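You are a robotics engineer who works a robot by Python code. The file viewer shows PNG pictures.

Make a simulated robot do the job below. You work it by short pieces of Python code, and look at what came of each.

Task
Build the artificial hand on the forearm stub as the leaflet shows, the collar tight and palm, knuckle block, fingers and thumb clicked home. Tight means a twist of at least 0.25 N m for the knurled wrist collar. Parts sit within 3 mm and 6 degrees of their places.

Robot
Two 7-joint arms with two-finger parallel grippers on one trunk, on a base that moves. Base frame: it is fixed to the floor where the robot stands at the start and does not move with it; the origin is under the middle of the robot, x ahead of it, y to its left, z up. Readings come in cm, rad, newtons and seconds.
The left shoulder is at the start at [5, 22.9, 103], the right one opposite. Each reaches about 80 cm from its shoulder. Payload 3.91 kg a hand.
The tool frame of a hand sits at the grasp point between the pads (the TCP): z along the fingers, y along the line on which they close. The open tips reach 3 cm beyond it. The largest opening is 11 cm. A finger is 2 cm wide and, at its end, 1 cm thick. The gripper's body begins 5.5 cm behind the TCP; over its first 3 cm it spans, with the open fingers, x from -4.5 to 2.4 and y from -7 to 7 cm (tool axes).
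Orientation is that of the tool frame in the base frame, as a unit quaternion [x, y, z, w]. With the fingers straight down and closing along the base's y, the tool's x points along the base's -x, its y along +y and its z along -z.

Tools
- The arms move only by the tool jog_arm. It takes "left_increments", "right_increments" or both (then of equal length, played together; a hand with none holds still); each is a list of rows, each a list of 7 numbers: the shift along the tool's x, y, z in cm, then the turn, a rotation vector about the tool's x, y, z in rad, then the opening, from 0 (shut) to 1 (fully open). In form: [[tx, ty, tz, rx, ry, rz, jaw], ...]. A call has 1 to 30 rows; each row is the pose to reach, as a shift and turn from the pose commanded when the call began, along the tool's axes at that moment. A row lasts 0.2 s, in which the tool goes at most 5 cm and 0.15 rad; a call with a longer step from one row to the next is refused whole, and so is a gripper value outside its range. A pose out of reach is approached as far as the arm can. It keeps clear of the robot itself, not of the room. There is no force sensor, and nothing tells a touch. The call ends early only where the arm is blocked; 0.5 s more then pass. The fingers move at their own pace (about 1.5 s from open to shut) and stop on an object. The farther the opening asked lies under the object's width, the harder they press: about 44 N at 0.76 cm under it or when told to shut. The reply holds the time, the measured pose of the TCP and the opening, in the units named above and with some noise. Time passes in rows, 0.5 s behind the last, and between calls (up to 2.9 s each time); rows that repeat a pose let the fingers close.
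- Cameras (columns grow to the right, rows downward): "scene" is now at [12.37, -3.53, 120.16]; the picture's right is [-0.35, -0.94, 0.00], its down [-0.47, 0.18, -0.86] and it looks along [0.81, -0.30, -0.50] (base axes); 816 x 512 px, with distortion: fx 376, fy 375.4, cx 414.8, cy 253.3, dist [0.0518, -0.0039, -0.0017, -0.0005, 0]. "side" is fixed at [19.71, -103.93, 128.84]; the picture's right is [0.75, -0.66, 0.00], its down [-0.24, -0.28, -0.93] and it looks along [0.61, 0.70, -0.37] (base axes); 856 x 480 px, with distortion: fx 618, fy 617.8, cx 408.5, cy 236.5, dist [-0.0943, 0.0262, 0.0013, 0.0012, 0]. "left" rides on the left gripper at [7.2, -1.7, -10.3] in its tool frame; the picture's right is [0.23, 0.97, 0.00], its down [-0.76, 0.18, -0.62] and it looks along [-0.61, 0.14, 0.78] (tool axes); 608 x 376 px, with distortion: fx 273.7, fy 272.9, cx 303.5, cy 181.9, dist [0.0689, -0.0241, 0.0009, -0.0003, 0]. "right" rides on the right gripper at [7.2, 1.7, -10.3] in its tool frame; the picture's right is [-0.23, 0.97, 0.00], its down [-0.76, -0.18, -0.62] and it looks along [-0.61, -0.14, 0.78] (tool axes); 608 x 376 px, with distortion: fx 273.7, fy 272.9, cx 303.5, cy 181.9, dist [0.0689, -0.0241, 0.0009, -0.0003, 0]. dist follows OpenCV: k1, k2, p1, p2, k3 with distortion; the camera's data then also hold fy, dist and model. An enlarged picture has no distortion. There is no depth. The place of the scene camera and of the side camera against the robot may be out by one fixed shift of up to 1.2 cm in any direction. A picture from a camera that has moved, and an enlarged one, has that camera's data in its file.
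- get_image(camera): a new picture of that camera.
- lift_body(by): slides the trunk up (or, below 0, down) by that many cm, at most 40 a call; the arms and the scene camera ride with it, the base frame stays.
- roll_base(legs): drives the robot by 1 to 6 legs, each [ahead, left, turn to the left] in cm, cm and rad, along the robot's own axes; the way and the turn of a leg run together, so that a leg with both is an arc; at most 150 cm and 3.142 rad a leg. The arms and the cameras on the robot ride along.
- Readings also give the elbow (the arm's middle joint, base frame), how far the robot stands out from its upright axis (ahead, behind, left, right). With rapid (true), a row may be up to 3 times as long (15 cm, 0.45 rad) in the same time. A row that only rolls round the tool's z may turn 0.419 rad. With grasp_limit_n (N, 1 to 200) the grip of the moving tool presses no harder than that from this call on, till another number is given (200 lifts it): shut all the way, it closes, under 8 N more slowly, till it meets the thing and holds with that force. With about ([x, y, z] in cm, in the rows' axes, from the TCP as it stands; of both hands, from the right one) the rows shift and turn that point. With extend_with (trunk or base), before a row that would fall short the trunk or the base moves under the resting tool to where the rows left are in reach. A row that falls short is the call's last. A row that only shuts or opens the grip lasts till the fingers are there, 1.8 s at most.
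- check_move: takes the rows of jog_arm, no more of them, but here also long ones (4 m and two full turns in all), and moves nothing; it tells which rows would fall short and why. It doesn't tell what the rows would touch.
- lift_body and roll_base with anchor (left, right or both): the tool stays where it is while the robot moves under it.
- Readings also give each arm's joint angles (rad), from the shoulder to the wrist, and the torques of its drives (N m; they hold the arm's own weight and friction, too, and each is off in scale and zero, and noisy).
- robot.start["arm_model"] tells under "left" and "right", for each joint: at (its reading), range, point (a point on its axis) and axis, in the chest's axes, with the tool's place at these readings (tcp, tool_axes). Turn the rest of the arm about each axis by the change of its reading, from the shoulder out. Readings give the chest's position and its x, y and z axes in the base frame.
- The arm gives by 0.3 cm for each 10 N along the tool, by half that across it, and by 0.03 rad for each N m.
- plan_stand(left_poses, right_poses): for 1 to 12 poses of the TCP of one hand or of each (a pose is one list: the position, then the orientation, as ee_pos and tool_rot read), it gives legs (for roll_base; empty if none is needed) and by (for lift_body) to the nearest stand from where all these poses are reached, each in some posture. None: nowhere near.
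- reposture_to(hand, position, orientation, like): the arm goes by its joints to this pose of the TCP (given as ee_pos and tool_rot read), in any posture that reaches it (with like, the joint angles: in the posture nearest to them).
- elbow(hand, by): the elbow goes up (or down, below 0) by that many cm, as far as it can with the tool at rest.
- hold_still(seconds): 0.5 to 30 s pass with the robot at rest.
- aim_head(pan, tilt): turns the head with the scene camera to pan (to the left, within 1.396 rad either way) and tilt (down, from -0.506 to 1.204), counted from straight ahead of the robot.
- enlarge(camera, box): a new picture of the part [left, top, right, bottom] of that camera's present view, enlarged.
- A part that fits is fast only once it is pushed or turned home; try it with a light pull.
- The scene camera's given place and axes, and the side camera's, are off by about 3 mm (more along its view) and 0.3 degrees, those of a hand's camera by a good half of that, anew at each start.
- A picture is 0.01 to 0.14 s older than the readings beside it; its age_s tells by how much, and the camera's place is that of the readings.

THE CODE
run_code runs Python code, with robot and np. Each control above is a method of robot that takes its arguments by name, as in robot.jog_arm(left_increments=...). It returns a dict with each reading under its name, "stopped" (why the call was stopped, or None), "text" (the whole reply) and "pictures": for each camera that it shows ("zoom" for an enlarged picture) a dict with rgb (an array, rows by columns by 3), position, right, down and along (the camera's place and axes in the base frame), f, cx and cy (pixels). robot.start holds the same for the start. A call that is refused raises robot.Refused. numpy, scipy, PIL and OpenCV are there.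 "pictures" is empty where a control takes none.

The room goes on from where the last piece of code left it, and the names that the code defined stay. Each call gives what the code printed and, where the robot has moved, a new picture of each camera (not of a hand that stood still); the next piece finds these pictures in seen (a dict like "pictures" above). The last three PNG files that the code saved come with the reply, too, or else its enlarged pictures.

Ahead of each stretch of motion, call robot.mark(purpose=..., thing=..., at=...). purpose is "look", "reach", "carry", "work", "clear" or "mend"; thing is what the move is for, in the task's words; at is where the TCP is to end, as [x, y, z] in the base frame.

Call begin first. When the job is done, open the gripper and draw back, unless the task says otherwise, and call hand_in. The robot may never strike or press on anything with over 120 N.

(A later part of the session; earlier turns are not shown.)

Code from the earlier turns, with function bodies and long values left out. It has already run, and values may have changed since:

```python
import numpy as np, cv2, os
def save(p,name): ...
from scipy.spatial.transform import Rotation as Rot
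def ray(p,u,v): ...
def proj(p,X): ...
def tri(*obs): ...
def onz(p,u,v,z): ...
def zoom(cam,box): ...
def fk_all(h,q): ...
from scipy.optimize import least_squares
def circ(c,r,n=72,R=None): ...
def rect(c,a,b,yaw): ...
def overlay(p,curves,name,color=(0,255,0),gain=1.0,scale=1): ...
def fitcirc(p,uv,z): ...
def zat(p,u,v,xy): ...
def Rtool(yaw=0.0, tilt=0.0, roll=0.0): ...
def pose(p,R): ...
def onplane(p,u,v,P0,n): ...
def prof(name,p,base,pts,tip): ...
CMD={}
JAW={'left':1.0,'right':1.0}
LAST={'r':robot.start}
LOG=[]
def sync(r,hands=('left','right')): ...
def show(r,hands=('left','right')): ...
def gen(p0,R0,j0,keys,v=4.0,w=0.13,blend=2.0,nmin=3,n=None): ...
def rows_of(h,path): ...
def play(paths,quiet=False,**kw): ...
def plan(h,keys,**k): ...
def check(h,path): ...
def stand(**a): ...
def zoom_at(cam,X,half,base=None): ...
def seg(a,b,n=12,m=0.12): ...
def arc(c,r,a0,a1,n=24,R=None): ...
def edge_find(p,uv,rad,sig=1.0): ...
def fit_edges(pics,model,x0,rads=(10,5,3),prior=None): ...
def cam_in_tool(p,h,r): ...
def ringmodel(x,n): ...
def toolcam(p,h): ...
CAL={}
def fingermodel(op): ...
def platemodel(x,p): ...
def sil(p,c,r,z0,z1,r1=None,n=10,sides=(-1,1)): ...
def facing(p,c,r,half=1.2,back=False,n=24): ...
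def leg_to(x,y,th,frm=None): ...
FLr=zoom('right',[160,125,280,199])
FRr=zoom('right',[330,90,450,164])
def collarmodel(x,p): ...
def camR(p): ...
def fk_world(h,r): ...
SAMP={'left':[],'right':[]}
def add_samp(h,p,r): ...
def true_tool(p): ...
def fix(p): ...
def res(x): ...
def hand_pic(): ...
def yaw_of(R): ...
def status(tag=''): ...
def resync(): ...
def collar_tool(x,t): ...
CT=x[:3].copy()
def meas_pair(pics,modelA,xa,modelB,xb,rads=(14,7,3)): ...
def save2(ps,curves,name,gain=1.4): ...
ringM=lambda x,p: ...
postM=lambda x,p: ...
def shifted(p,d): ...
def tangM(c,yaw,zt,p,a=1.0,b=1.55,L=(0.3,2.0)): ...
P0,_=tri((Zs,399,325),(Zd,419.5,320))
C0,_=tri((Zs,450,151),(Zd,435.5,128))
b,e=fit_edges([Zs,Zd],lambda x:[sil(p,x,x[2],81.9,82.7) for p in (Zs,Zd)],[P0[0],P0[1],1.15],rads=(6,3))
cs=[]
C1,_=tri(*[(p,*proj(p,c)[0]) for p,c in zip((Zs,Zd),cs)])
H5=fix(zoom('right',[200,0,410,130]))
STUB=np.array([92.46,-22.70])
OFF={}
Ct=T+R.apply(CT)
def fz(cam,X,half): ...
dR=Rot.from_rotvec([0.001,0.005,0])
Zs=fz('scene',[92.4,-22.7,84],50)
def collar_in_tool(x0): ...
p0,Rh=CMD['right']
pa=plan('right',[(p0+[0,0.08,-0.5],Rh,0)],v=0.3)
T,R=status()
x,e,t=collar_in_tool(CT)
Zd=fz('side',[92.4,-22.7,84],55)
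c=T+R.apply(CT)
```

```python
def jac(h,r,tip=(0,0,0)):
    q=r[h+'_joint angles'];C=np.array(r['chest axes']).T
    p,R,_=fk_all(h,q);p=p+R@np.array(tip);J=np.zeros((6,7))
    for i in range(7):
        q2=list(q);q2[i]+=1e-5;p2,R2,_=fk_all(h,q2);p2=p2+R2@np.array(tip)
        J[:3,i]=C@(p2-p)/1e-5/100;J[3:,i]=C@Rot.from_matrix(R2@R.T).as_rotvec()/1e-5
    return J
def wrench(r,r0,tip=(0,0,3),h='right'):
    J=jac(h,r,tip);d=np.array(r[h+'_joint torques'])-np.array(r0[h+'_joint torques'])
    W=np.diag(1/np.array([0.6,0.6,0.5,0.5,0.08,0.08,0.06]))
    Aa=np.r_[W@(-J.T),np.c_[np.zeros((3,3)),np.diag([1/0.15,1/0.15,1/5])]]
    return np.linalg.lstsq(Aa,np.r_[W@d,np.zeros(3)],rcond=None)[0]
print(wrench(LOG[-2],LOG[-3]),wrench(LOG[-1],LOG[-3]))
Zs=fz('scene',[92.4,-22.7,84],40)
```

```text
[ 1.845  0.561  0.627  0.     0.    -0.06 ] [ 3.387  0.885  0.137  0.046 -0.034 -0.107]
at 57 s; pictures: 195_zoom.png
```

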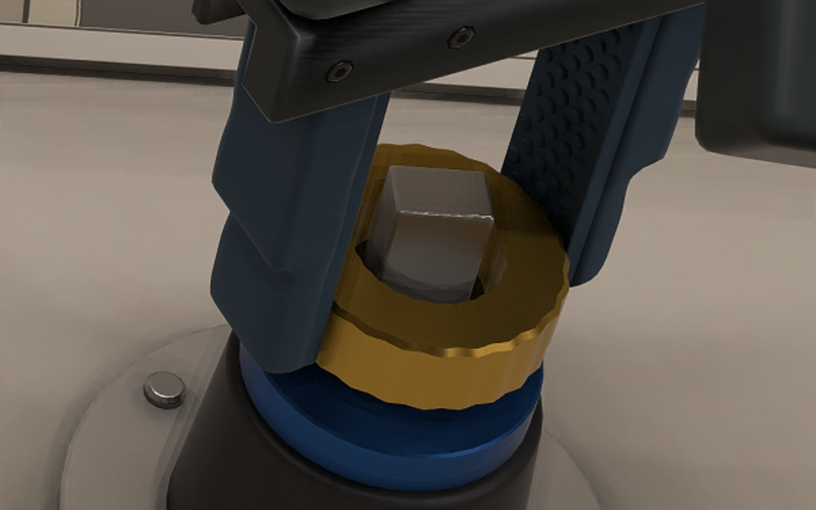

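```python
FREE=LOG[-3]
p0,Rh=CMD['right']
pa=plan('right',[(p0+[0.07,0.02,-0.6],Rh,0)],v=0.3)
r=play({'right':pa});T,R=status();print('collar',T+R.apply(CT),'F',wrench(r,FREE))
x,e,t=collar_in_tool(CT);print(x,e)
Zd=fz('side',[92.4,-22.7,84],55)
c=T+R.apply(CT)
save2([t,Zd],[[circ(x[:3],x[3]),circ(x[:3],1.273)],[circ(c,1.26)]+sil(Zd,STUB,1.19,81.9,82.7)],'o1.png')
```

```text
t 58.1 stopped None base [34.68, -13.14, 0.084] chest [34.86, -13.06, 119.03]
right [ 92.77 -22.52  85.6 ] open 4.41 err [ 0.623  0.011 -0.15 ] rot [-0.007 -0.007 -0.002]
   q [ 1.379  0.367 -1.728  1.075 -1.627  1.292 -2.84 ] tau [15.34 -0.47  5.31  0.1   0.22  0.25  0.01] elbow [71.37, -42.02, 113.37]
 true [ 92.569 -22.579  85.691] err [ 0.422 -0.048 -0.059] rot [-0.0044, -0.0048, -0.0039]
collar [ 92.472 -22.704  83.791] F [ 2.284 -0.107 -0.73   0.053 -0.016 -0.111]
[ 0.132 -0.056  1.9    2.282] 0.32970081988566113
at 58 s; pictures: scene, right, side, o1.png
```

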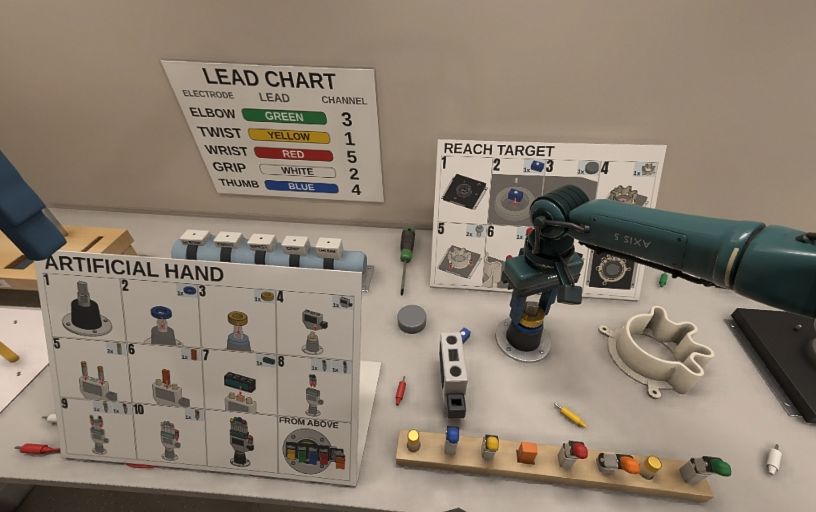

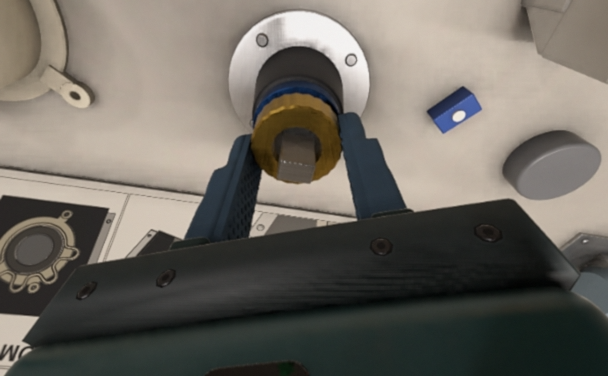

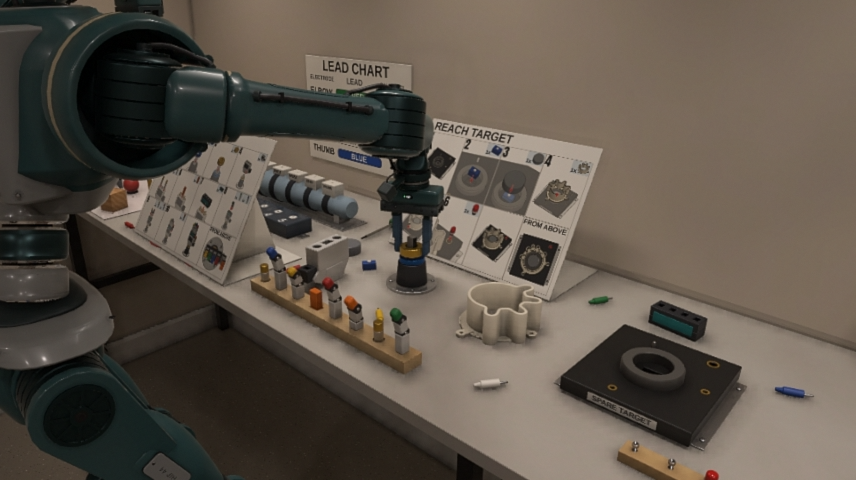

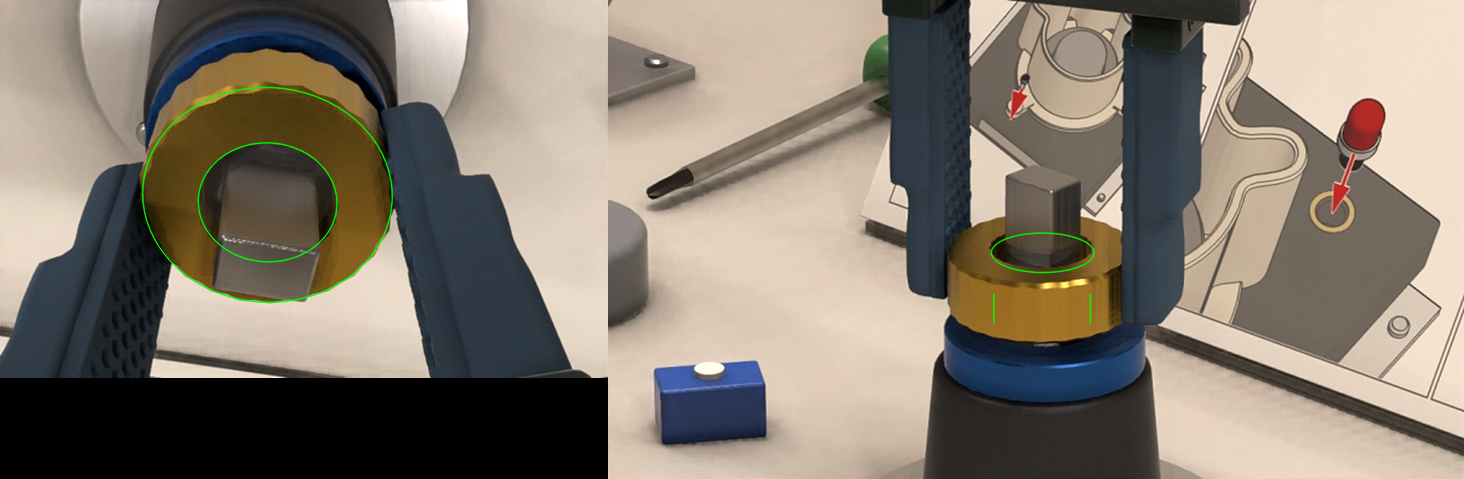

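```python
def screw_path(ang,dz,ct,jaw=0.0,w=0.38,dxy=(0,0)):
    p0,R0=CMD['right'];ax=p0+R0.apply([ct[0],ct[1],0])
    L=abs(ang)/w;ramp=1.5;N=max(2,int(np.ceil(L+ramp)))
    tt=np.linspace(0,N,N*20+1);vel=np.minimum(1,np.minimum(tt,N-tt)/ramp);s=np.cumsum(vel);s=(s-s[0])/(s[-1]-s[0])
    out=[]
    for i in range(1,N+1):
        f=s[i*20];R=R0*Rot.from_rotvec([0,0,ang*f])
        out.append((ax+np.array([dxy[0],dxy[1],-dz])*f-R.apply([ct[0],ct[1],0]),R,jaw))
    return out
def play_roll(path,ct,**kw):
    # rows as pure rolls about the collar's axis
    p0,R0=CMD['right'];a=np.array([ct[0],ct[1],0.]);rows=[];prev=0
    for p,R,j in path:
        an=(R0.inv()*R).as_rotvec()[2];an+=2*np.pi*np.round((prev-an)/(2*np.pi));prev=an
        t=R0.inv().apply(p+R.apply(a)-p0)-a
        rows.append([float(t[0]),float(t[1]),float(t[2]),0.,0.,float(an),float(j)])
    r=robot.jog_arm(right_increments=rows,about=[float(v) for v in a],**kw)
    LAST['r']=r;LOG.append({k:v for k,v in r.items() if k!='pictures'})
    if r['stopped']: print('STOPPED',r['stopped']);resync()
    else: CMD['right']=(path[-1][0].copy(),path[-1][1])
    JAW['right']=path[-1][2];return r
robot.mark(purpose='work',thing='knurled wrist collar',at=[92.5,-22.6,85.0])
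CT=np.array([0.14,-0.055,1.9])
p0,Rh=CMD['right']
r=play({'right':plan('right',[(p0+[0.04,0.0,-0.5],Rh,0)],v=0.3)});T,R=status();print('collar',T+R.apply(CT),'F',wrench(r,FREE))
for k in range(3):
    r=play_roll(screw_path(1.88,0.09,CT),CT);T,R=status()
    print('collar',T+R.apply(CT),'q7',r['right_joint angles'][6],'tau',r['right_joint torques'],'F',wrench(r,FREE),'open',r['right_opening'])
    if r['stopped'] or abs(r['right_joint torques'][6])>0.33: break
Zd=fz('side',[92.4,-22.7,84],55)
```

```text
t 59.1 stopped None base [34.69, -13.14, 0.084] chest [34.86, -13.11, 119.07]
right [ 92.76 -22.52  85.59] open 4.43 err [0.573 0.011 0.34 ] rot [-0.004 -0.008 -0.004]
   q [ 1.377  0.365 -1.728  1.073 -1.628  1.288 -2.841] tau [10.53 -0.77  2.91 -0.21  0.13 -0.29  0.06] elbow [71.37, -42.02, 113.37]
 true [ 92.487 -22.635  85.656] err [ 0.3   -0.103  0.406] rot [-0.0044, -0.0069, -0.0019]
collar [ 92.396 -22.758  83.757] F [ 0.207 -1.486 10.274  0.049 -0.02  -0.06 ]
 true [ 92.338 -23.049  85.552] err [ 0.162 -0.275  0.392] rot [-0.0091, -0.0009, -0.0062]
collar [ 92.248 -22.938  83.651] q7 -0.965 tau [12.72, -2.03, 4.21, 0.14, -0.21, -1.92, 0.12] F [-5.778 -5.695 11.012  0.063  0.026 -0.009] open 4.43
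 true [ 92.099 -22.609  85.391] err [0.151 0.081 0.32 ] rot [-0.0063, -0.0003, -0.0054]
collar [ 92.235 -22.578  83.49 ] q7 0.922 tau [13.67, 0.02, 3.97, -0.64, -0.65, -1.13, 0.13] F [-4.754 -1.845  8.161  0.073  0.033 -0.001] open 4.41
 true [ 92.598 -22.629  85.394] err [ 0.5   -0.13   0.413] rot [-0.0057, 0.0013, -0.0022]
collar [ 92.58  -22.788  83.494] q7 2.782 tau [12.36, -0.25, 4.24, 0.14, -0.07, -0.93, 0.1] F [-2.259 -2.63   8.304  0.002  0.018 -0.023] open 4.41
at 65 s; pictures: scene, right, side, 211_zoom.png
```

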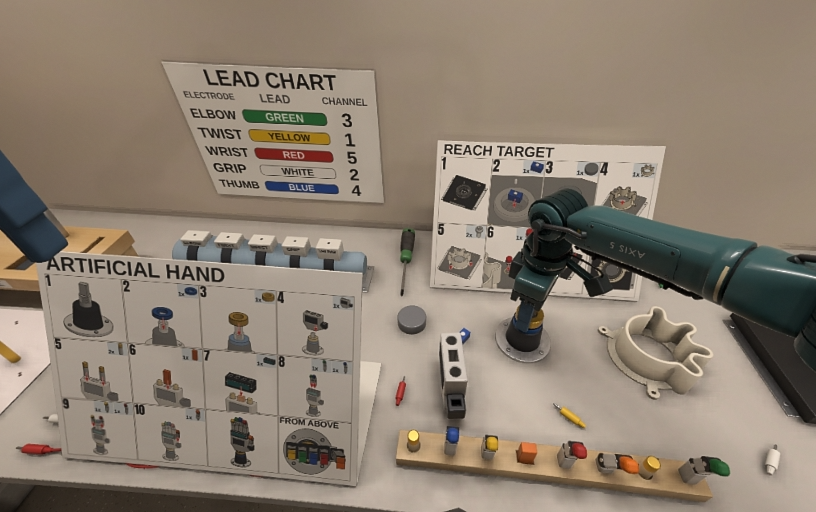

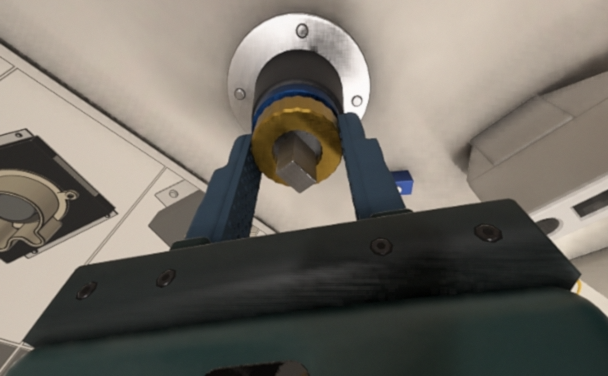

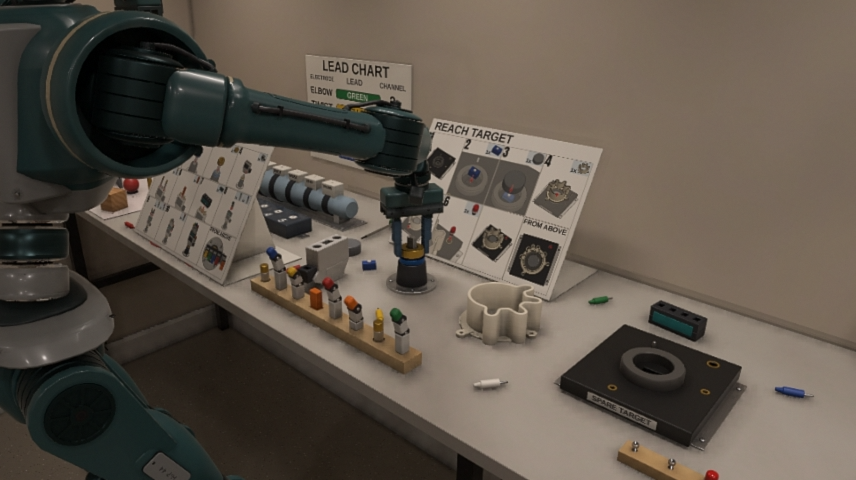

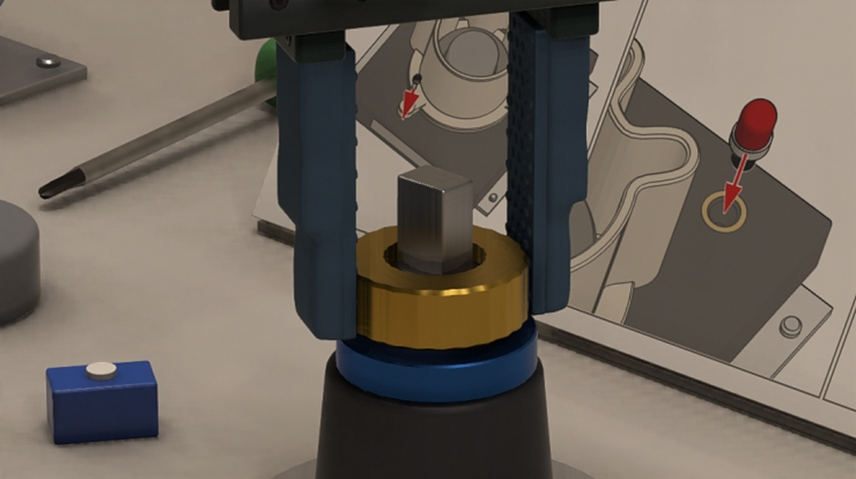

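```python
S=np.array([s[0] for s in SAMP['right']]);print(S,S.mean(0),S.std(0))
CALP=[]
def calpic():
    p=hand_pic();add_samp('right',p,LAST['r']);z=zoom('right',[190,0,410,210]);CALP.append((z,LAST['r']));return z
calpic()
robot.mark(purpose='work',thing='knurled wrist collar',at=[92.4,-22.7,85.4])
p0,R0=CMD['right'];ax=p0+R0.apply([CT[0],CT[1],0])+[-0.05,-0.03,0.55]
r=play({'right':[(p0+[0,0,0.3],R0,0),(p0+[0,0,0.3],R0,0.57)]},quiet=True)
Z0=np.zeros(3)
for k in range(3):
    d=(ax-CMD['right'][0]) if k==0 else Z0
    r=play_roll(screw_path(-1.88,-d[2],Z0,0.57,dxy=d[:2]),Z0);T,R=status();calpic()
    print('q7',r['right_joint angles'][6],'tau',r['right_joint torques'],'open',r['right_opening'])
```

```text
[[  7.36    1.7   -10.33 ]
 [  7.371   1.709 -10.322]
 [  7.39    1.613 -10.385]
 [  7.456   1.819 -10.496]
 [  7.326   1.635 -10.239]
 [  7.206   1.825 -10.505]
 [  7.528   1.743 -10.429]
 [  7.619   1.726 -10.405]
 [  7.347   1.491 -10.388]
 [  7.118   1.614 -10.446]
 [  7.342   1.666 -10.505]] [  7.369   1.686 -10.404] [0.131 0.093 0.08 ]
 true [ 92.392 -22.825  85.386] err [ 0.349 -0.147 -0.145] rot [0.0003, -0.0005, -0.002]
q7 0.909 tau [15.62, 0.41, 4.88, 0.22, -0.18, -0.01, 0.08] open 6.33
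 true [ 92.368 -22.875  85.324] err [ 0.325 -0.196 -0.206] rot [-0.0028, -0.0026, -0.0019]
q7 -0.965 tau [15.35, 0.7, 5.45, 0.29, 0.03, -0.16, 0.12] open 6.33
 true [ 92.536 -22.768  85.518] err [ 0.493 -0.089 -0.012] rot [-0.0033, -0.004, -0.0012]
q7 -2.843 tau [16.0, 0.74, 4.9, 0.17, -0.11, -0.02, 0.11] open 6.33
at 71 s; pictures: scene, right, side, 219_zoom.png, 223_zoom.png, 227_zoom.png
```

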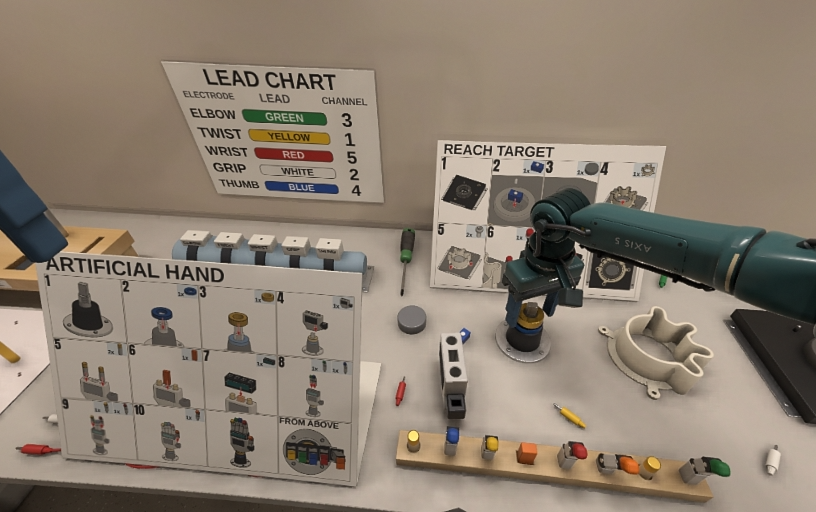

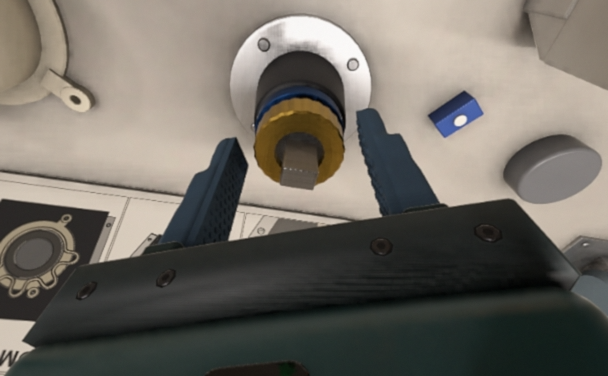

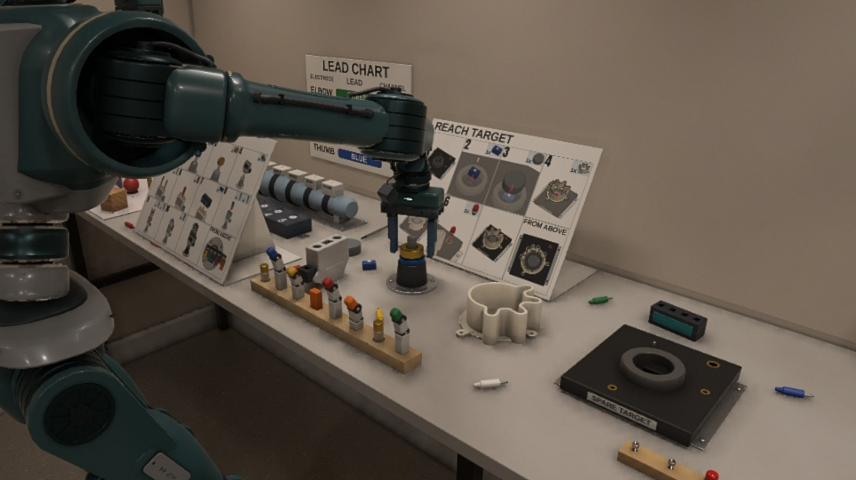

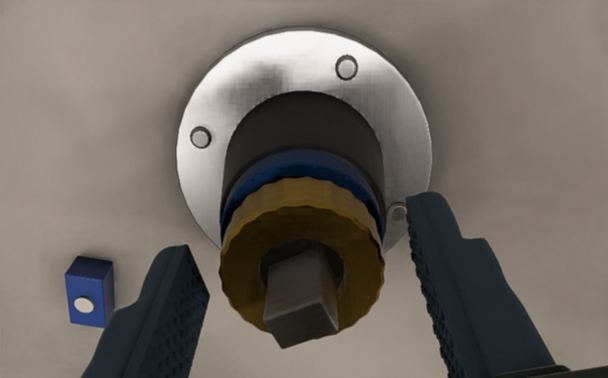

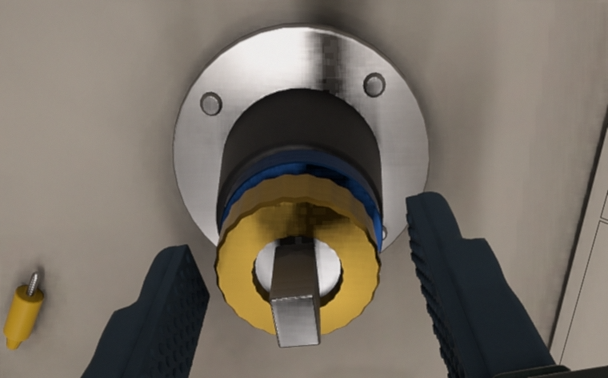

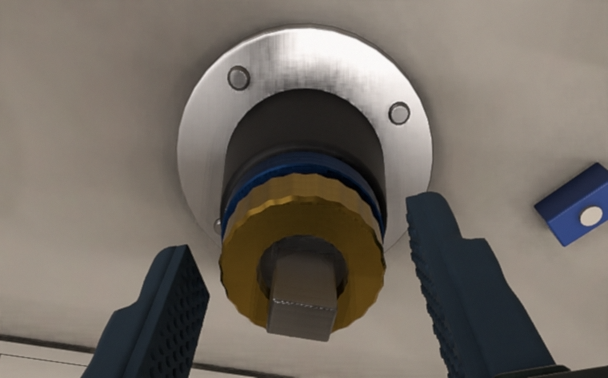

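```python
def stubM(x,p,tang=True):
    # x: cx,cy,zplate,rplate,ztang,yaw,a,b
    c=np.array([x[0],x[1],x[2]]);cs=[facing(p,c,x[3],1.75,n=40)]
    if tang:
        C=rect([x[0],x[1],x[4]],x[6],x[7],x[5])
        cs+= [seg(C[i],C[i+1],8,0.2) for i in range(4)]
    return cs
def fitstub(pics,x0,free,rads=(8,4,2)):
    x0=np.array(x0,float)
    def full(y):
        x=x0.copy();x[free]=y;return x
    y,e=fit_edges(pics,lambda y:[stubM(full(y),p) for p in pics],x0[free],rads=rads);return full(y),e
XS=[92.42,-22.72,76.15,5.0,85.75,0.087,1.0,1.55]
res_=[]
for z,rr in CALP:
    p=fix(z);x,e=fitstub([p],XS,[0,1,2,4,5]);T,R=true_tool(z);res_.append(x)
    print(round(yaw_of(R),2),x,round(e,2),'T',T,'FK',fk_world('right',rr)[0]-np.array(rr['chest position']),'read',rr['right_ee_pos'])
save2([fix(z) for z,_ in CALP[:2]],[stubM(x,fix(z)) for x,(z,_) in zip(res_[:2],CALP[:2])],'o1.png',gain=1.2)
save2([fix(z) for z,_ in CALP[2:]],[stubM(x,fix(z)) for x,(z,_) in zip(res_[2:],CALP[2:])],'o2.png',gain=1.2)
```

```text
1.16 [ 92.585 -22.753  76.258   5.     85.876   0.104   1.      1.55 ] 0.29 T [ 92.598 -22.629  85.394] FK [ 57.781  -9.51  -34.023] read [92.54, -22.62, 85.2]
3.04 [ 92.204 -22.792  76.24    5.     85.792   0.083   1.      1.55 ] 0.31 T [ 92.392 -22.825  85.386] FK [ 57.688  -9.714 -33.906] read [92.42, -22.8, 85.35]
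-1.36 [ 92.256 -22.967  76.023   5.     85.662   0.104   1.      1.55 ] 0.24 T [ 92.368 -22.875  85.324] FK [ 57.704  -9.773 -33.893] read [92.42, -22.83, 85.37]
0.52 [ 92.578 -22.716  76.327   5.     85.934   0.094   1.      1.55 ] 0.23 T [ 92.536 -22.768  85.518] FK [ 57.658  -9.785 -33.879] read [92.52, -22.8, 85.35]
at 71 s; pictures: o1.png, o2.png
```

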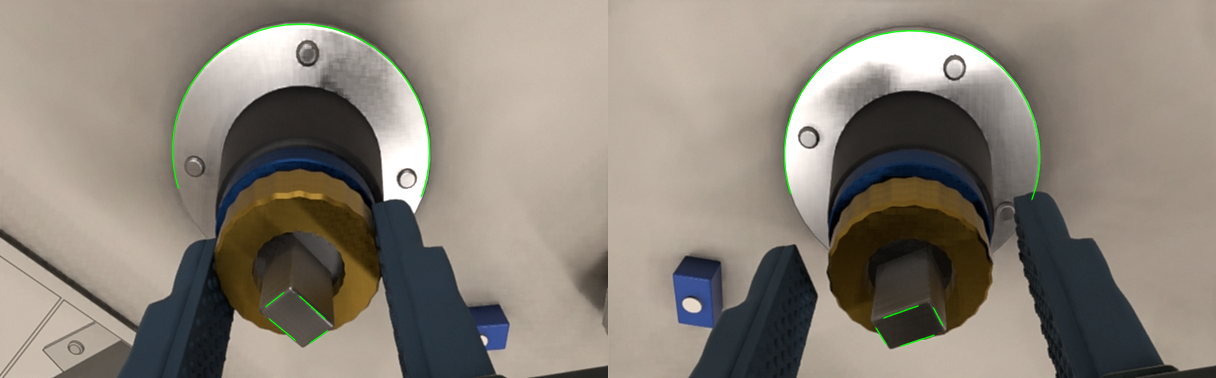

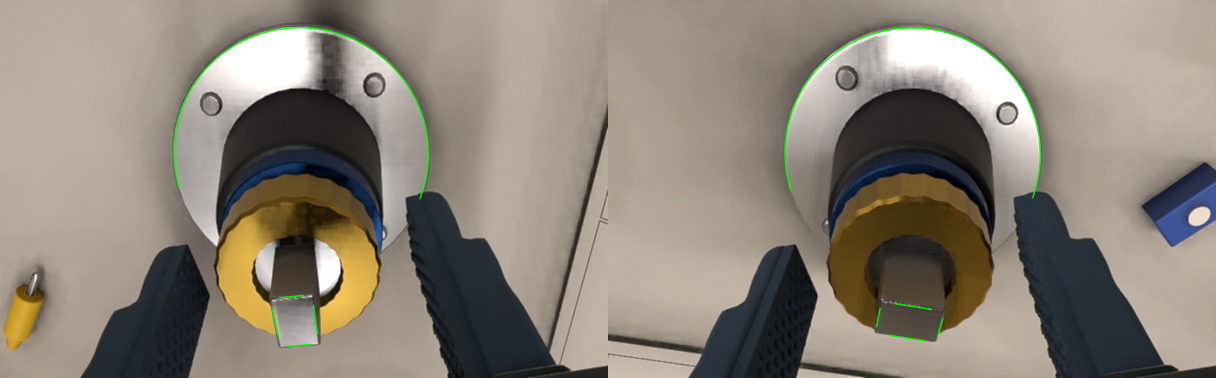

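```python
print([ (l['chest position'],l['chest axes'][0]) for l in LOG[-8:]])
print(robot.get_image(camera='scene')['pictures']['scene']['position'])
CH={'xy':np.array([34.85,-13.06]),'dz':None,'off':np.zeros(3)}
def chest_z():
    return robot.get_image(camera='scene')['pictures']['scene']['position'][2]-15.25
def fkT(r,cz):
    p,R,_=fk_all('right',r['right_joint angles']);C=np.array(r['chest axes']).T
    return np.r_[CH['xy'],cz]+C@p+CH['off'],Rot.from_matrix(C@R)
def place(p,T,R):
    t=toolcam(p,'right');q={k:v for k,v in p.items()}
    q.update(position=T+R.apply(t['position']),right=R.apply(t['right']),down=R.apply(t['down']),along=R.apply(t['along']));return q
cz=chest_z();print(cz)
TR=[fkT(rr,cz) for _,rr in CALP]
for (T,R),(z,rr) in zip(TR,CALP): print(T,(R*Rot.from_quat(rr['right_tool_rot']).inv()).as_rotvec(),R.apply([0,0,1]))
# fixed edge targets from the single fits
TG=[]
for x,(z,_) in zip(res_,CALP):
    p=fix(z);TG.append([edge_find(p,proj(p,c),2) for c in stubM(x,p)])
cal0=CAL['right'].copy()
def res(y):
    CAL['right']=y[:6];X=np.array([y[9],y[10],y[11],5.0,y[12],y[13],y[14],y[15]]);o=[]
    for (z,_),(T,R),ts in zip(CALP,TR,TG):
        p=place(z,T,R)
        for c,(q,n,ok) in zip(stubM(X,p),ts): o.append((((proj(p,c)-q)*n).sum(1))[ok]*0.35)
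    yy=op6/2+y[6];w=1+y[7];zt=3+y[8]
    a=toolcam(FLr,'right');b=toolcam(FRr,'right')
    o.append(np.r_[proj(a,[w,-yy,zt])[0]-[360,64],proj(a,[-w,-yy,zt])[0]-[425,211],proj(b,[w,yy,zt])[0]-[159,103]]/1.5)
    o.append(np.r_[(y[:3]-[0.13,0,-0.03])/0.17,y[3:6]/0.003,(y[6]-0.03)/0.03,y[7]/0.03,y[8]/0.05])
    return np.concatenate(o)
op6=6.8
f=least_squares(res,np.r_[cal0,0.05,0,0,92.5,-22.8,76.0,85.7,0.09,1.0,1.55],loss='soft_l1');print(np.round(f.x,4).tolist(),np.median(np.abs(f.fun[:-15]))/0.35,f.fun[-15:])
CAL['right']=f.x[:6]
for (z,_),(T,R) in zip(CALP,TR):
    p=place(z,T,R);print(fitstub([p],[f.x[9],f.x[10],f.x[11],5.0,f.x[12],f.x[13],f.x[14],f.x[15]],[0,1,2,4,5]))
```

```text
[([34.86, -13.11, 119.07], [0.9963, 0.0859, 0.0007]), ([34.79, -13.17, 119.2], [0.9963, 0.0859, 0.0015]), ([34.71, -12.95, 119.25], [0.9963, 0.0859, 0.0011]), ([34.71, -12.95, 119.26], [0.9963, 0.0858, 0.001]), ([34.89, -13.12, 119.35], [0.9963, 0.086, 0.0001]), ([34.9, -13.13, 119.36], [0.9963, 0.0859, 0.0]), ([34.9, -13.12, 119.36], [0.9963, 0.0859, 0.0]), ([34.9, -13.12, 119.36], [0.9963, 0.0859, 0.0])]
[ 46.91 -11.1  134.51]
119.25999999999999
[ 92.631 -22.57   85.237] [ 0.002 -0.002 -0.001] [-0.005 -0.005 -1.   ]
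[ 92.538 -22.774  85.354] [-0.002  0.    -0.   ] [-0.004 -0.    -1.   ]
[ 92.554 -22.833  85.367] [-0.001  0.002 -0.002] [-0.002 -0.004 -1.   ]
[ 92.508 -22.845  85.381] [-0.001  0.003  0.   ] [-0.002 -0.003 -1.   ]
[0.1927, 0.3058, -0.0203, -0.0008, 0.0005, -0.0016, 0.103, -0.0064, 0.0008, 92.4741, -22.7959, 76.345, 85.9692, 0.0998, 0.9994, 1.5481] 0.6393557118261491 [-0.346  0.338 -0.08   0.014 -2.253 -0.184  0.369  1.799  0.057 -0.279  0.151 -0.523  2.434 -0.213  0.017]
(array([ 92.535, -22.786,  76.31 ,   5.   ,  85.941,   0.104,   0.999,   1.548]), 0.4428371766276154)
(array([ 92.465, -22.813,  76.408,   5.   ,  85.982,   0.077,   0.999,   1.548]), 0.26321792713068426)
(array([ 92.472, -22.817,  76.259,   5.   ,  85.896,   0.1  ,   0.999,   1.548]), 0.23285732813525084)
(array([ 92.417, -22.813,  76.395,   5.   ,  86.023,   0.081,   0.999,   1.548]), 0.29838340351093373)
at 71 s; pictures: none, as the robot has not moved
```

```python
STUB=np.array([92.47,-22.81]);YS=0.09;ZTANG=85.96
def tool_now(): return fkT(LAST['r'],chest_z())
def status(tag=''):
    T,R=tool_now();print(tag,'FK',T,'err',T-CMD['right'][0],'rot',np.round((R*CMD['right'][1].inv()).as_rotvec(),4).tolist());return T,R
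def hz(box): 
    T,R=tool_now();return place(zoom('right',box),T,R)
def resync(): CMD['right']=tool_now()
def collar_rows():
    z=zoom('side',[385,235,440,280]);return z
robot.mark(purpose='work',thing='knurled wrist collar',at=[92.47,-22.8,85.2])
G0=collar_rows()
def stroke(ang,dz,dxy=(0,0)):
    p0,R0=CMD['right'];p0=p0+[dxy[0],dxy[1],0]
    r=play({'right':[(p0,R0,JAW['right']),(p0,R0,0.0)]},quiet=True) if JAW['right']>0 else None
    r=play_roll(screw_path(ang,dz,Z0),Z0);T,R=status()
    print('q7',r['right_joint angles'][6],'tau',r['right_joint torques'],'F',wrench(r,FREE),'open',r['right_opening']);return r
r=stroke(5.66,0.17,(-0.03,0.03))
G1=collar_rows()
```

```text
FK [ 92.494 -22.675  85.294] err [ 0.481 -0.027 -0.066] rot [-0.0007, -0.0018, -0.0024]
q7 2.812 tau [14.15, 0.14, 5.08, 0.15, -0.05, -0.29, 0.08] F [-0.194 -0.833  3.035  0.027  0.015 -0.044] open 4.49
at 76 s; pictures: scene, right, side, 231_zoom.png, 235_zoom.png
```

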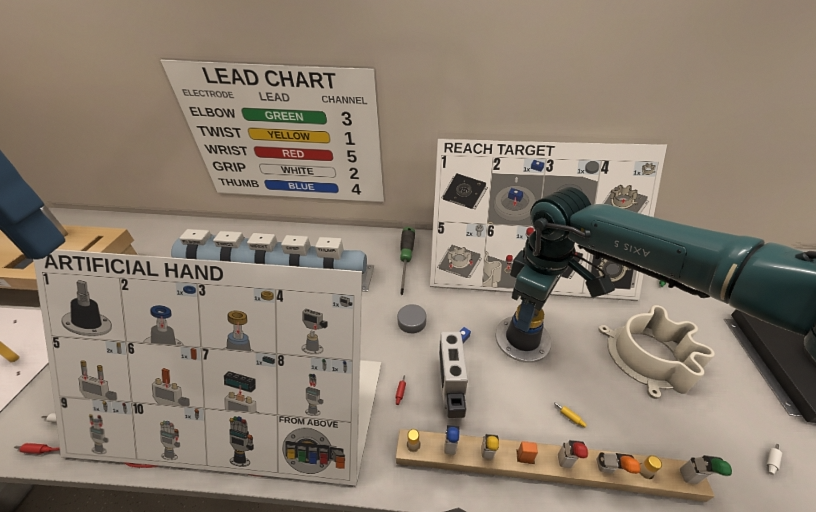

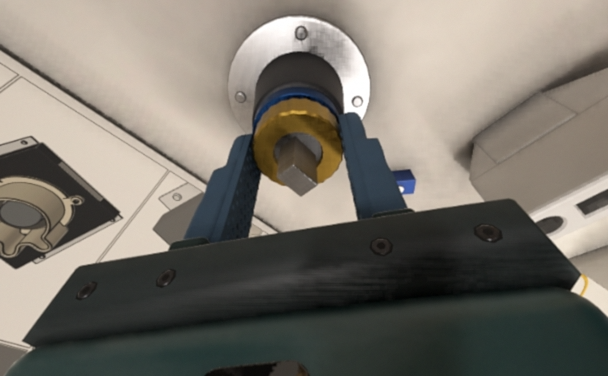

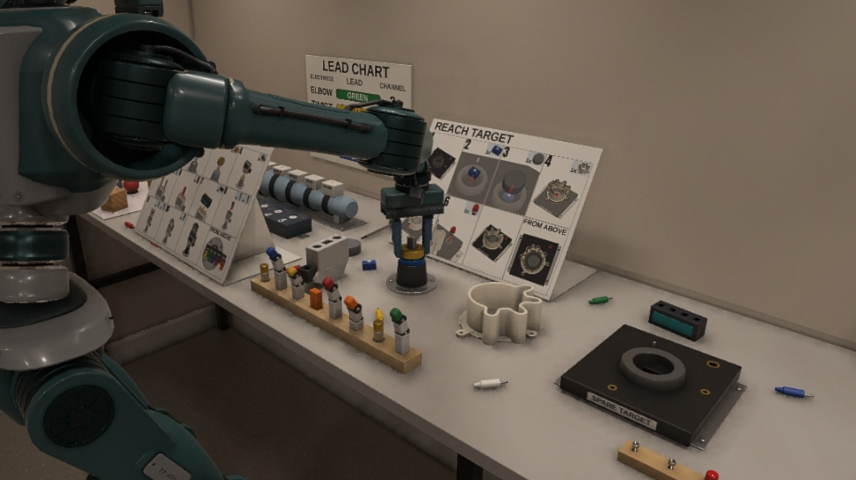

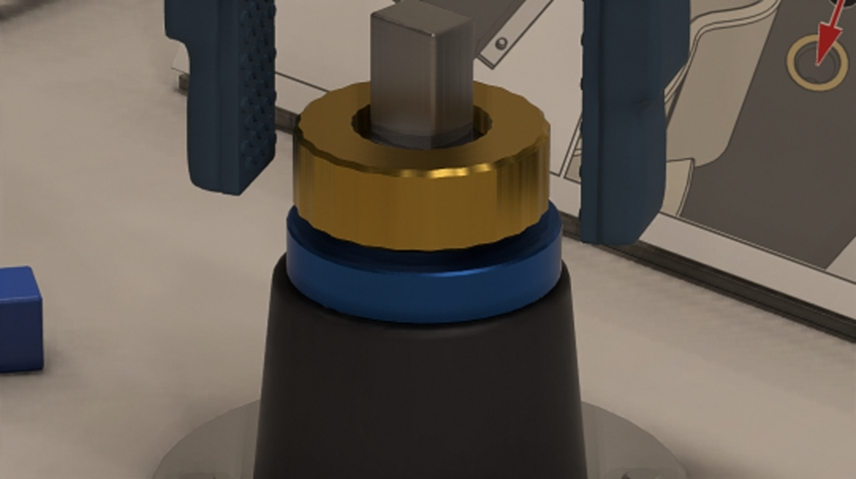

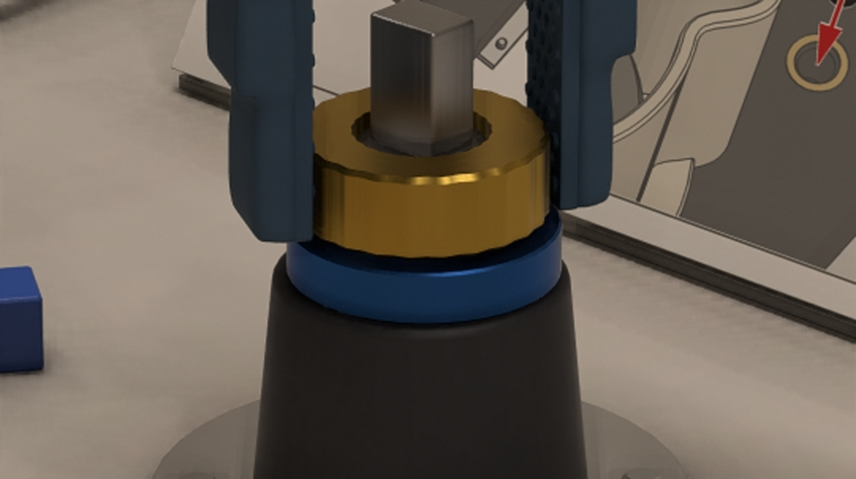

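```python
def windback(ang):
    p0,R0=CMD['right']
    path=[(p0,R0,0.55)]+screw_path(-ang,0,Z0,0.55,w=0.4)
    return play_roll(path,Z0)
robot.mark(purpose='work',thing='knurled wrist collar',at=[92.47,-22.8,85.1])
r=windback(5.66);print(r['right_joint angles'],r['right_joint torques'],r['right_opening'])
r=stroke(5.66,0.14)
G2=collar_rows()
```

```text
[1.365, 0.374, -1.71, 1.086, -1.648, 1.293, -2.836] [15.64, -0.16, 5.21, -0.28, 0.04, -0.02, 0.04] 6.09
 FK [ 92.554 -22.731  85.098] err [ 0.541 -0.082 -0.123] rot [0.0001, -0.0013, -0.0081]
q7 2.81 tau [16.42, 0.16, 6.05, -0.03, -0.43, -0.58, 0.1] F [-2.289 -0.817  0.167  0.073  0.035 -0.03 ] open 4.52
at 86 s; pictures: scene, side, 241_zoom.png
```

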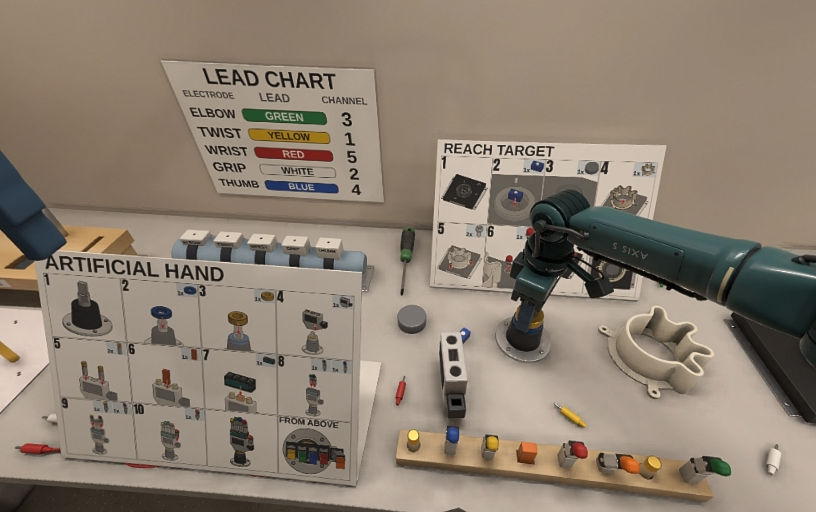

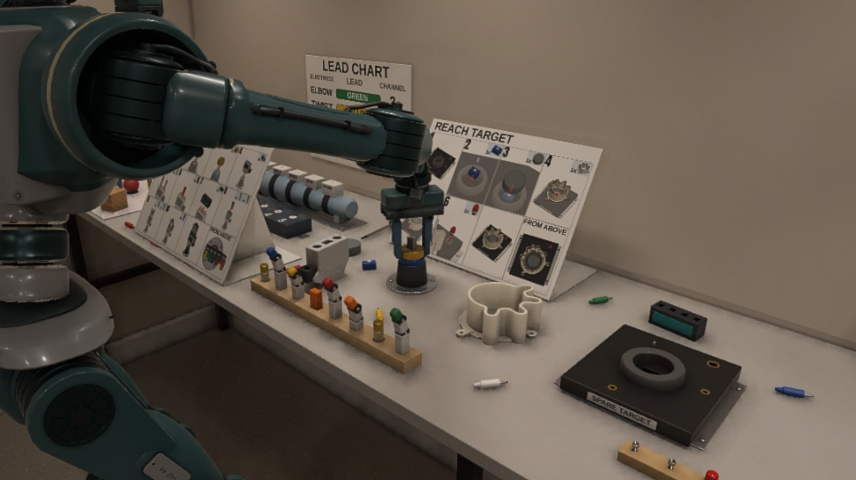

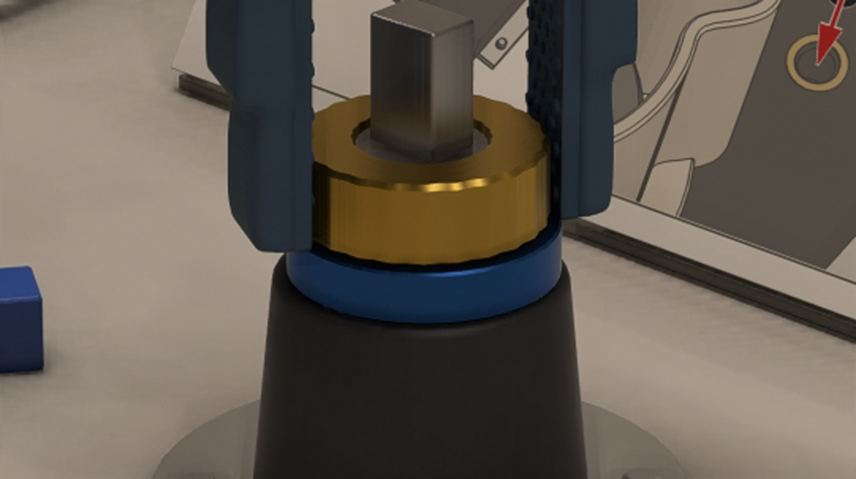

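```python
robot.mark(purpose='work',thing='knurled wrist collar',at=[92.47,-22.8,85.05])
r=windback(5.0);print(r['right_joint angles'],r['right_joint torques'],r['right_opening'])
tot=0
for a in (1.6,0.8,0.8,0.6,0.6,0.6):
    r=stroke(a,a*0.024,(-0.03,0.02));tot+=a
    if r['stopped'] or r['right_joint torques'][6]>0.42: break
print(tot)
G3=collar_rows()
```

```text
[1.353, 0.37, -1.698, 1.077, -1.66, 1.297, -2.175] [15.16, 0.28, 5.08, -0.16, -0.06, -0.06, 0.01] 6.04
 FK [ 92.49  -22.693  85.077] err [ 0.508 -0.065 -0.105] rot [-0.0049, -0.0027, -0.0071]
q7 -0.578 tau [14.67, -0.86, 5.71, 0.75, 0.22, -0.24, 0.17] F [ 0.937 -1.828  1.204  0.085  0.034  0.039] open 4.42
 FK [ 92.567 -22.71   85.019] err [ 0.584 -0.081 -0.143] rot [-0.003, -0.003, 0.0054]
q7 0.204 tau [14.55, 0.41, 5.44, 0.03, 0.24, 0.09, 0.54] F [ 1.621 -0.319  0.864  0.055  0.021  0.413] open 4.42
2.4000000000000004
at 94 s; pictures: scene, right, side, 249_zoom.png
```

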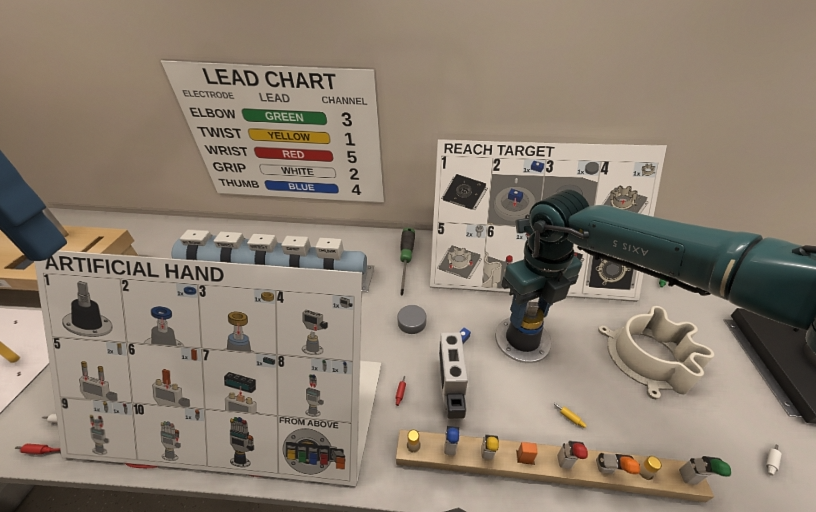

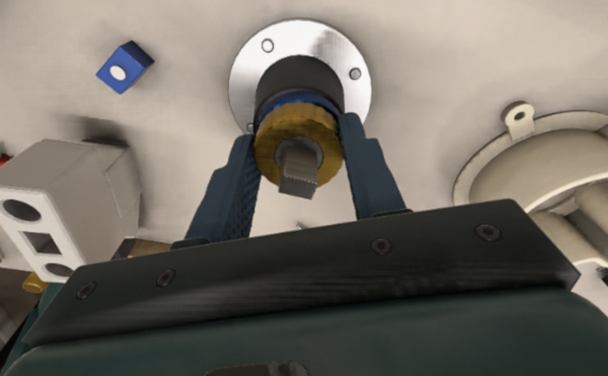

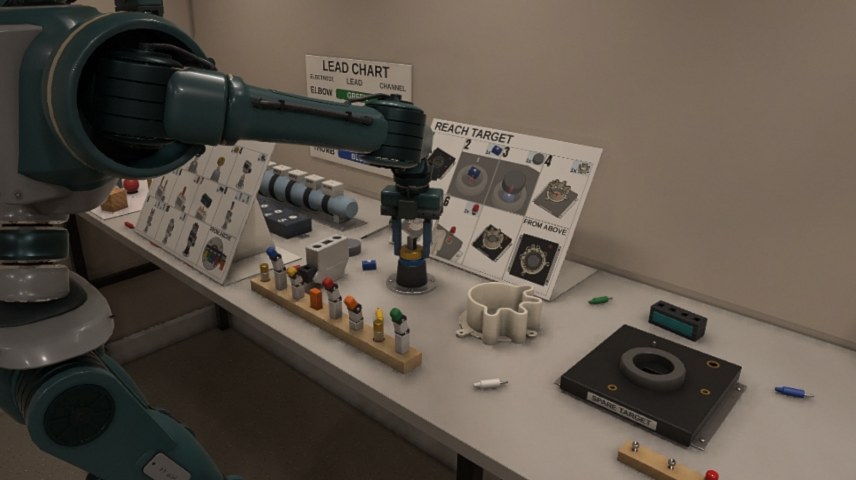

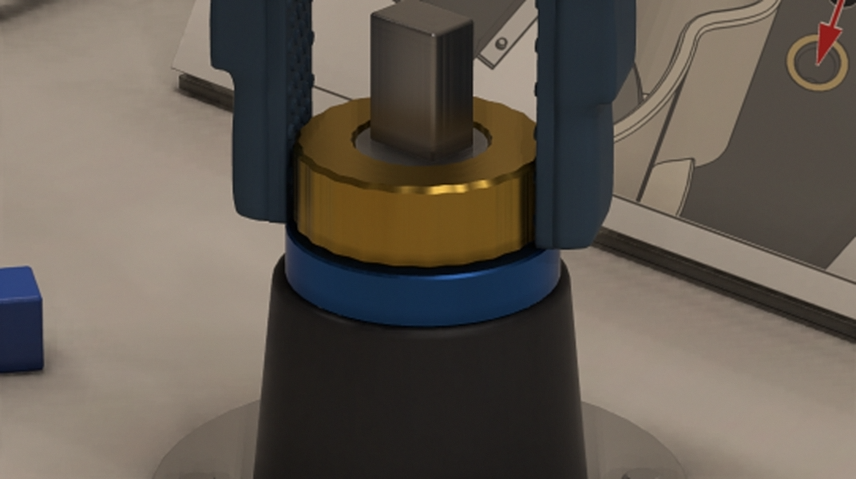

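```python
def est_G(samples):
    pass
robot.mark(purpose='clear',thing='knurled wrist collar',at=[92.5,-22.8,92])
p0,R0=CMD['right']
r=play({'right':[(p0,R0,0.55)]},quiet=True)
T,R=status('open');print(r['right_joint torques'])
# rename the commanded frame to the model's frame (mean offset seen in free air)
CMD['right']=(p0+np.array([0.50,-0.10,-0.14]),Rot.from_rotvec([-0.002,-0.002,-0.002])*R0)
robot.mark(purpose='reach',thing='palm',at=[81.4,-10.65,82.8])
p0,R0=CMD['right']
pa=plan('right',[(p0+[0,0,8.5],None,0.55),([81.4,-10.65,93.5],Rtool(0.222-np.pi),0.55),([81.4,-10.65,89],None,0.55)],blend=3.5)
check('right',pa)
r=play({'right':pa});status()
HP=hz([180,0,440,161])
```

```text
open FK [ 92.497 -22.778  85.038] err [ 0.514 -0.149 -0.125] rot [-0.0034, -0.0039, -0.0033]
[15.26, 0.41, 5.25, -0.15, -0.07, -0.08, 0.11]
right 10 rows: every row is in reach
t 97.1 stopped None base [34.69, -13.14, 0.084] chest [34.97, -13.03, 119.16]
right [ 81.55 -10.72  89.01] open 6.02 err [ 0.15 -0.07  0.01] rot [ 0.    -0.002 -0.002]
   q [ 1.386  0.255 -1.679  1.463 -1.737  1.398  1.1  ] tau [14.45  0.18  6.22  0.82 -0.05 -0.07  0.02] elbow [72.3, -38.8, 113.34]
 FK [ 81.487 -10.665  88.95 ] err [ 0.087 -0.015 -0.05 ] rot [0.0007, -0.0029, -0.0038]
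at 97 s; pictures: scene, right, side, 257_zoom.png
```

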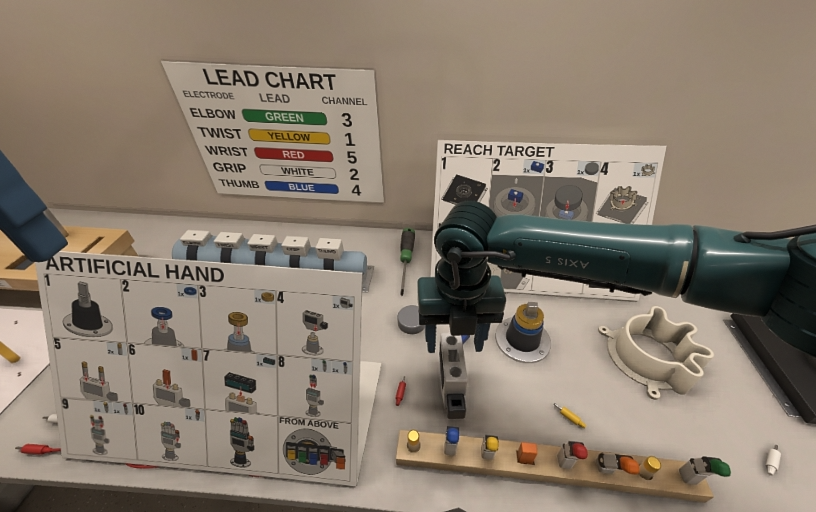

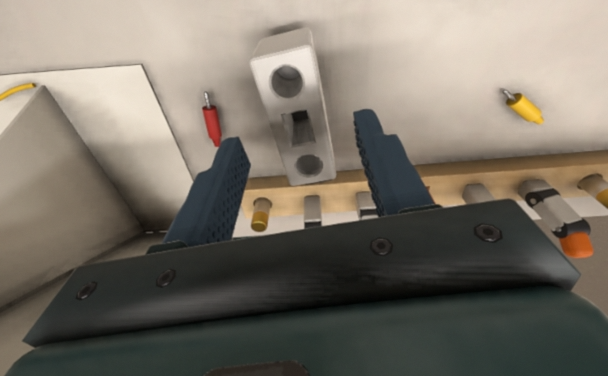

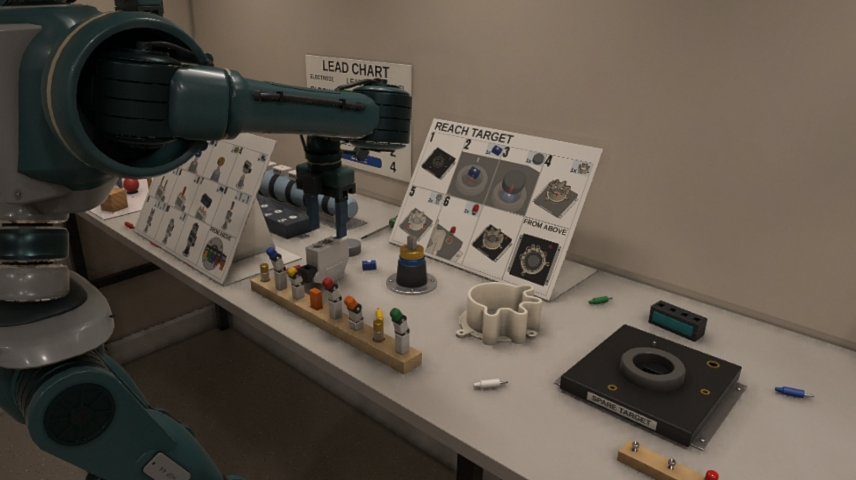

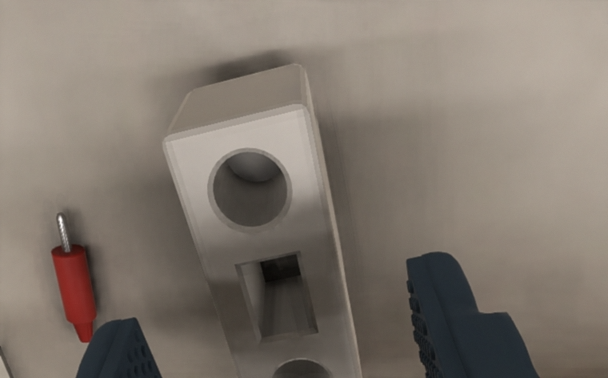

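```python
def pose_of(x):
    return np.array(x[:3]),Rot.from_euler('z',x[3])*(Rot.from_rotvec([x[4],x[5],0]) if len(x)>5 else Rot.identity())
PD=dict(h=2.8,r=0.98,sl=2.35,sw=1.68)
def palm_top(c,R,d=None):
    d=d or PD
    cs=[circ([s*d['h'],0,0],d['r'],32)[:-1] for s in (-1,1)]
    C=rect([0,0,0],d['sl'],d['sw'],0);cs+=[seg(C[i],C[i+1],8,0.15) for i in range(4)]
    return [c+R.apply(k) for k in cs]
HP=hz([170,25,440,192])
sd_=fz('side',[81.4,-10.65,81],60)
def m(x,p): return palm_top(*pose_of(x[:4]),dict(h=x[4],r=x[5],sl=x[6],sw=x[7]))
x,e=fit_edges([HP],lambda x:[m([x[0],x[1],83.85,*x[2:]],HP)],[81.4,-10.65,0.222,2.8,0.98,2.35,1.68],rads=(12,6,3));print(x,e)
xp=np.array([x[0],x[1],83.85,*x[2:]])
save2([HP,sd_],[m(xp,HP),m(xp,sd_)],'o1.png',gain=1.2)
```

```text
[ 81.173 -10.685   0.221   2.864   0.875   2.166   1.506] 0.25042393202780083
at 97 s; pictures: o1.png
```

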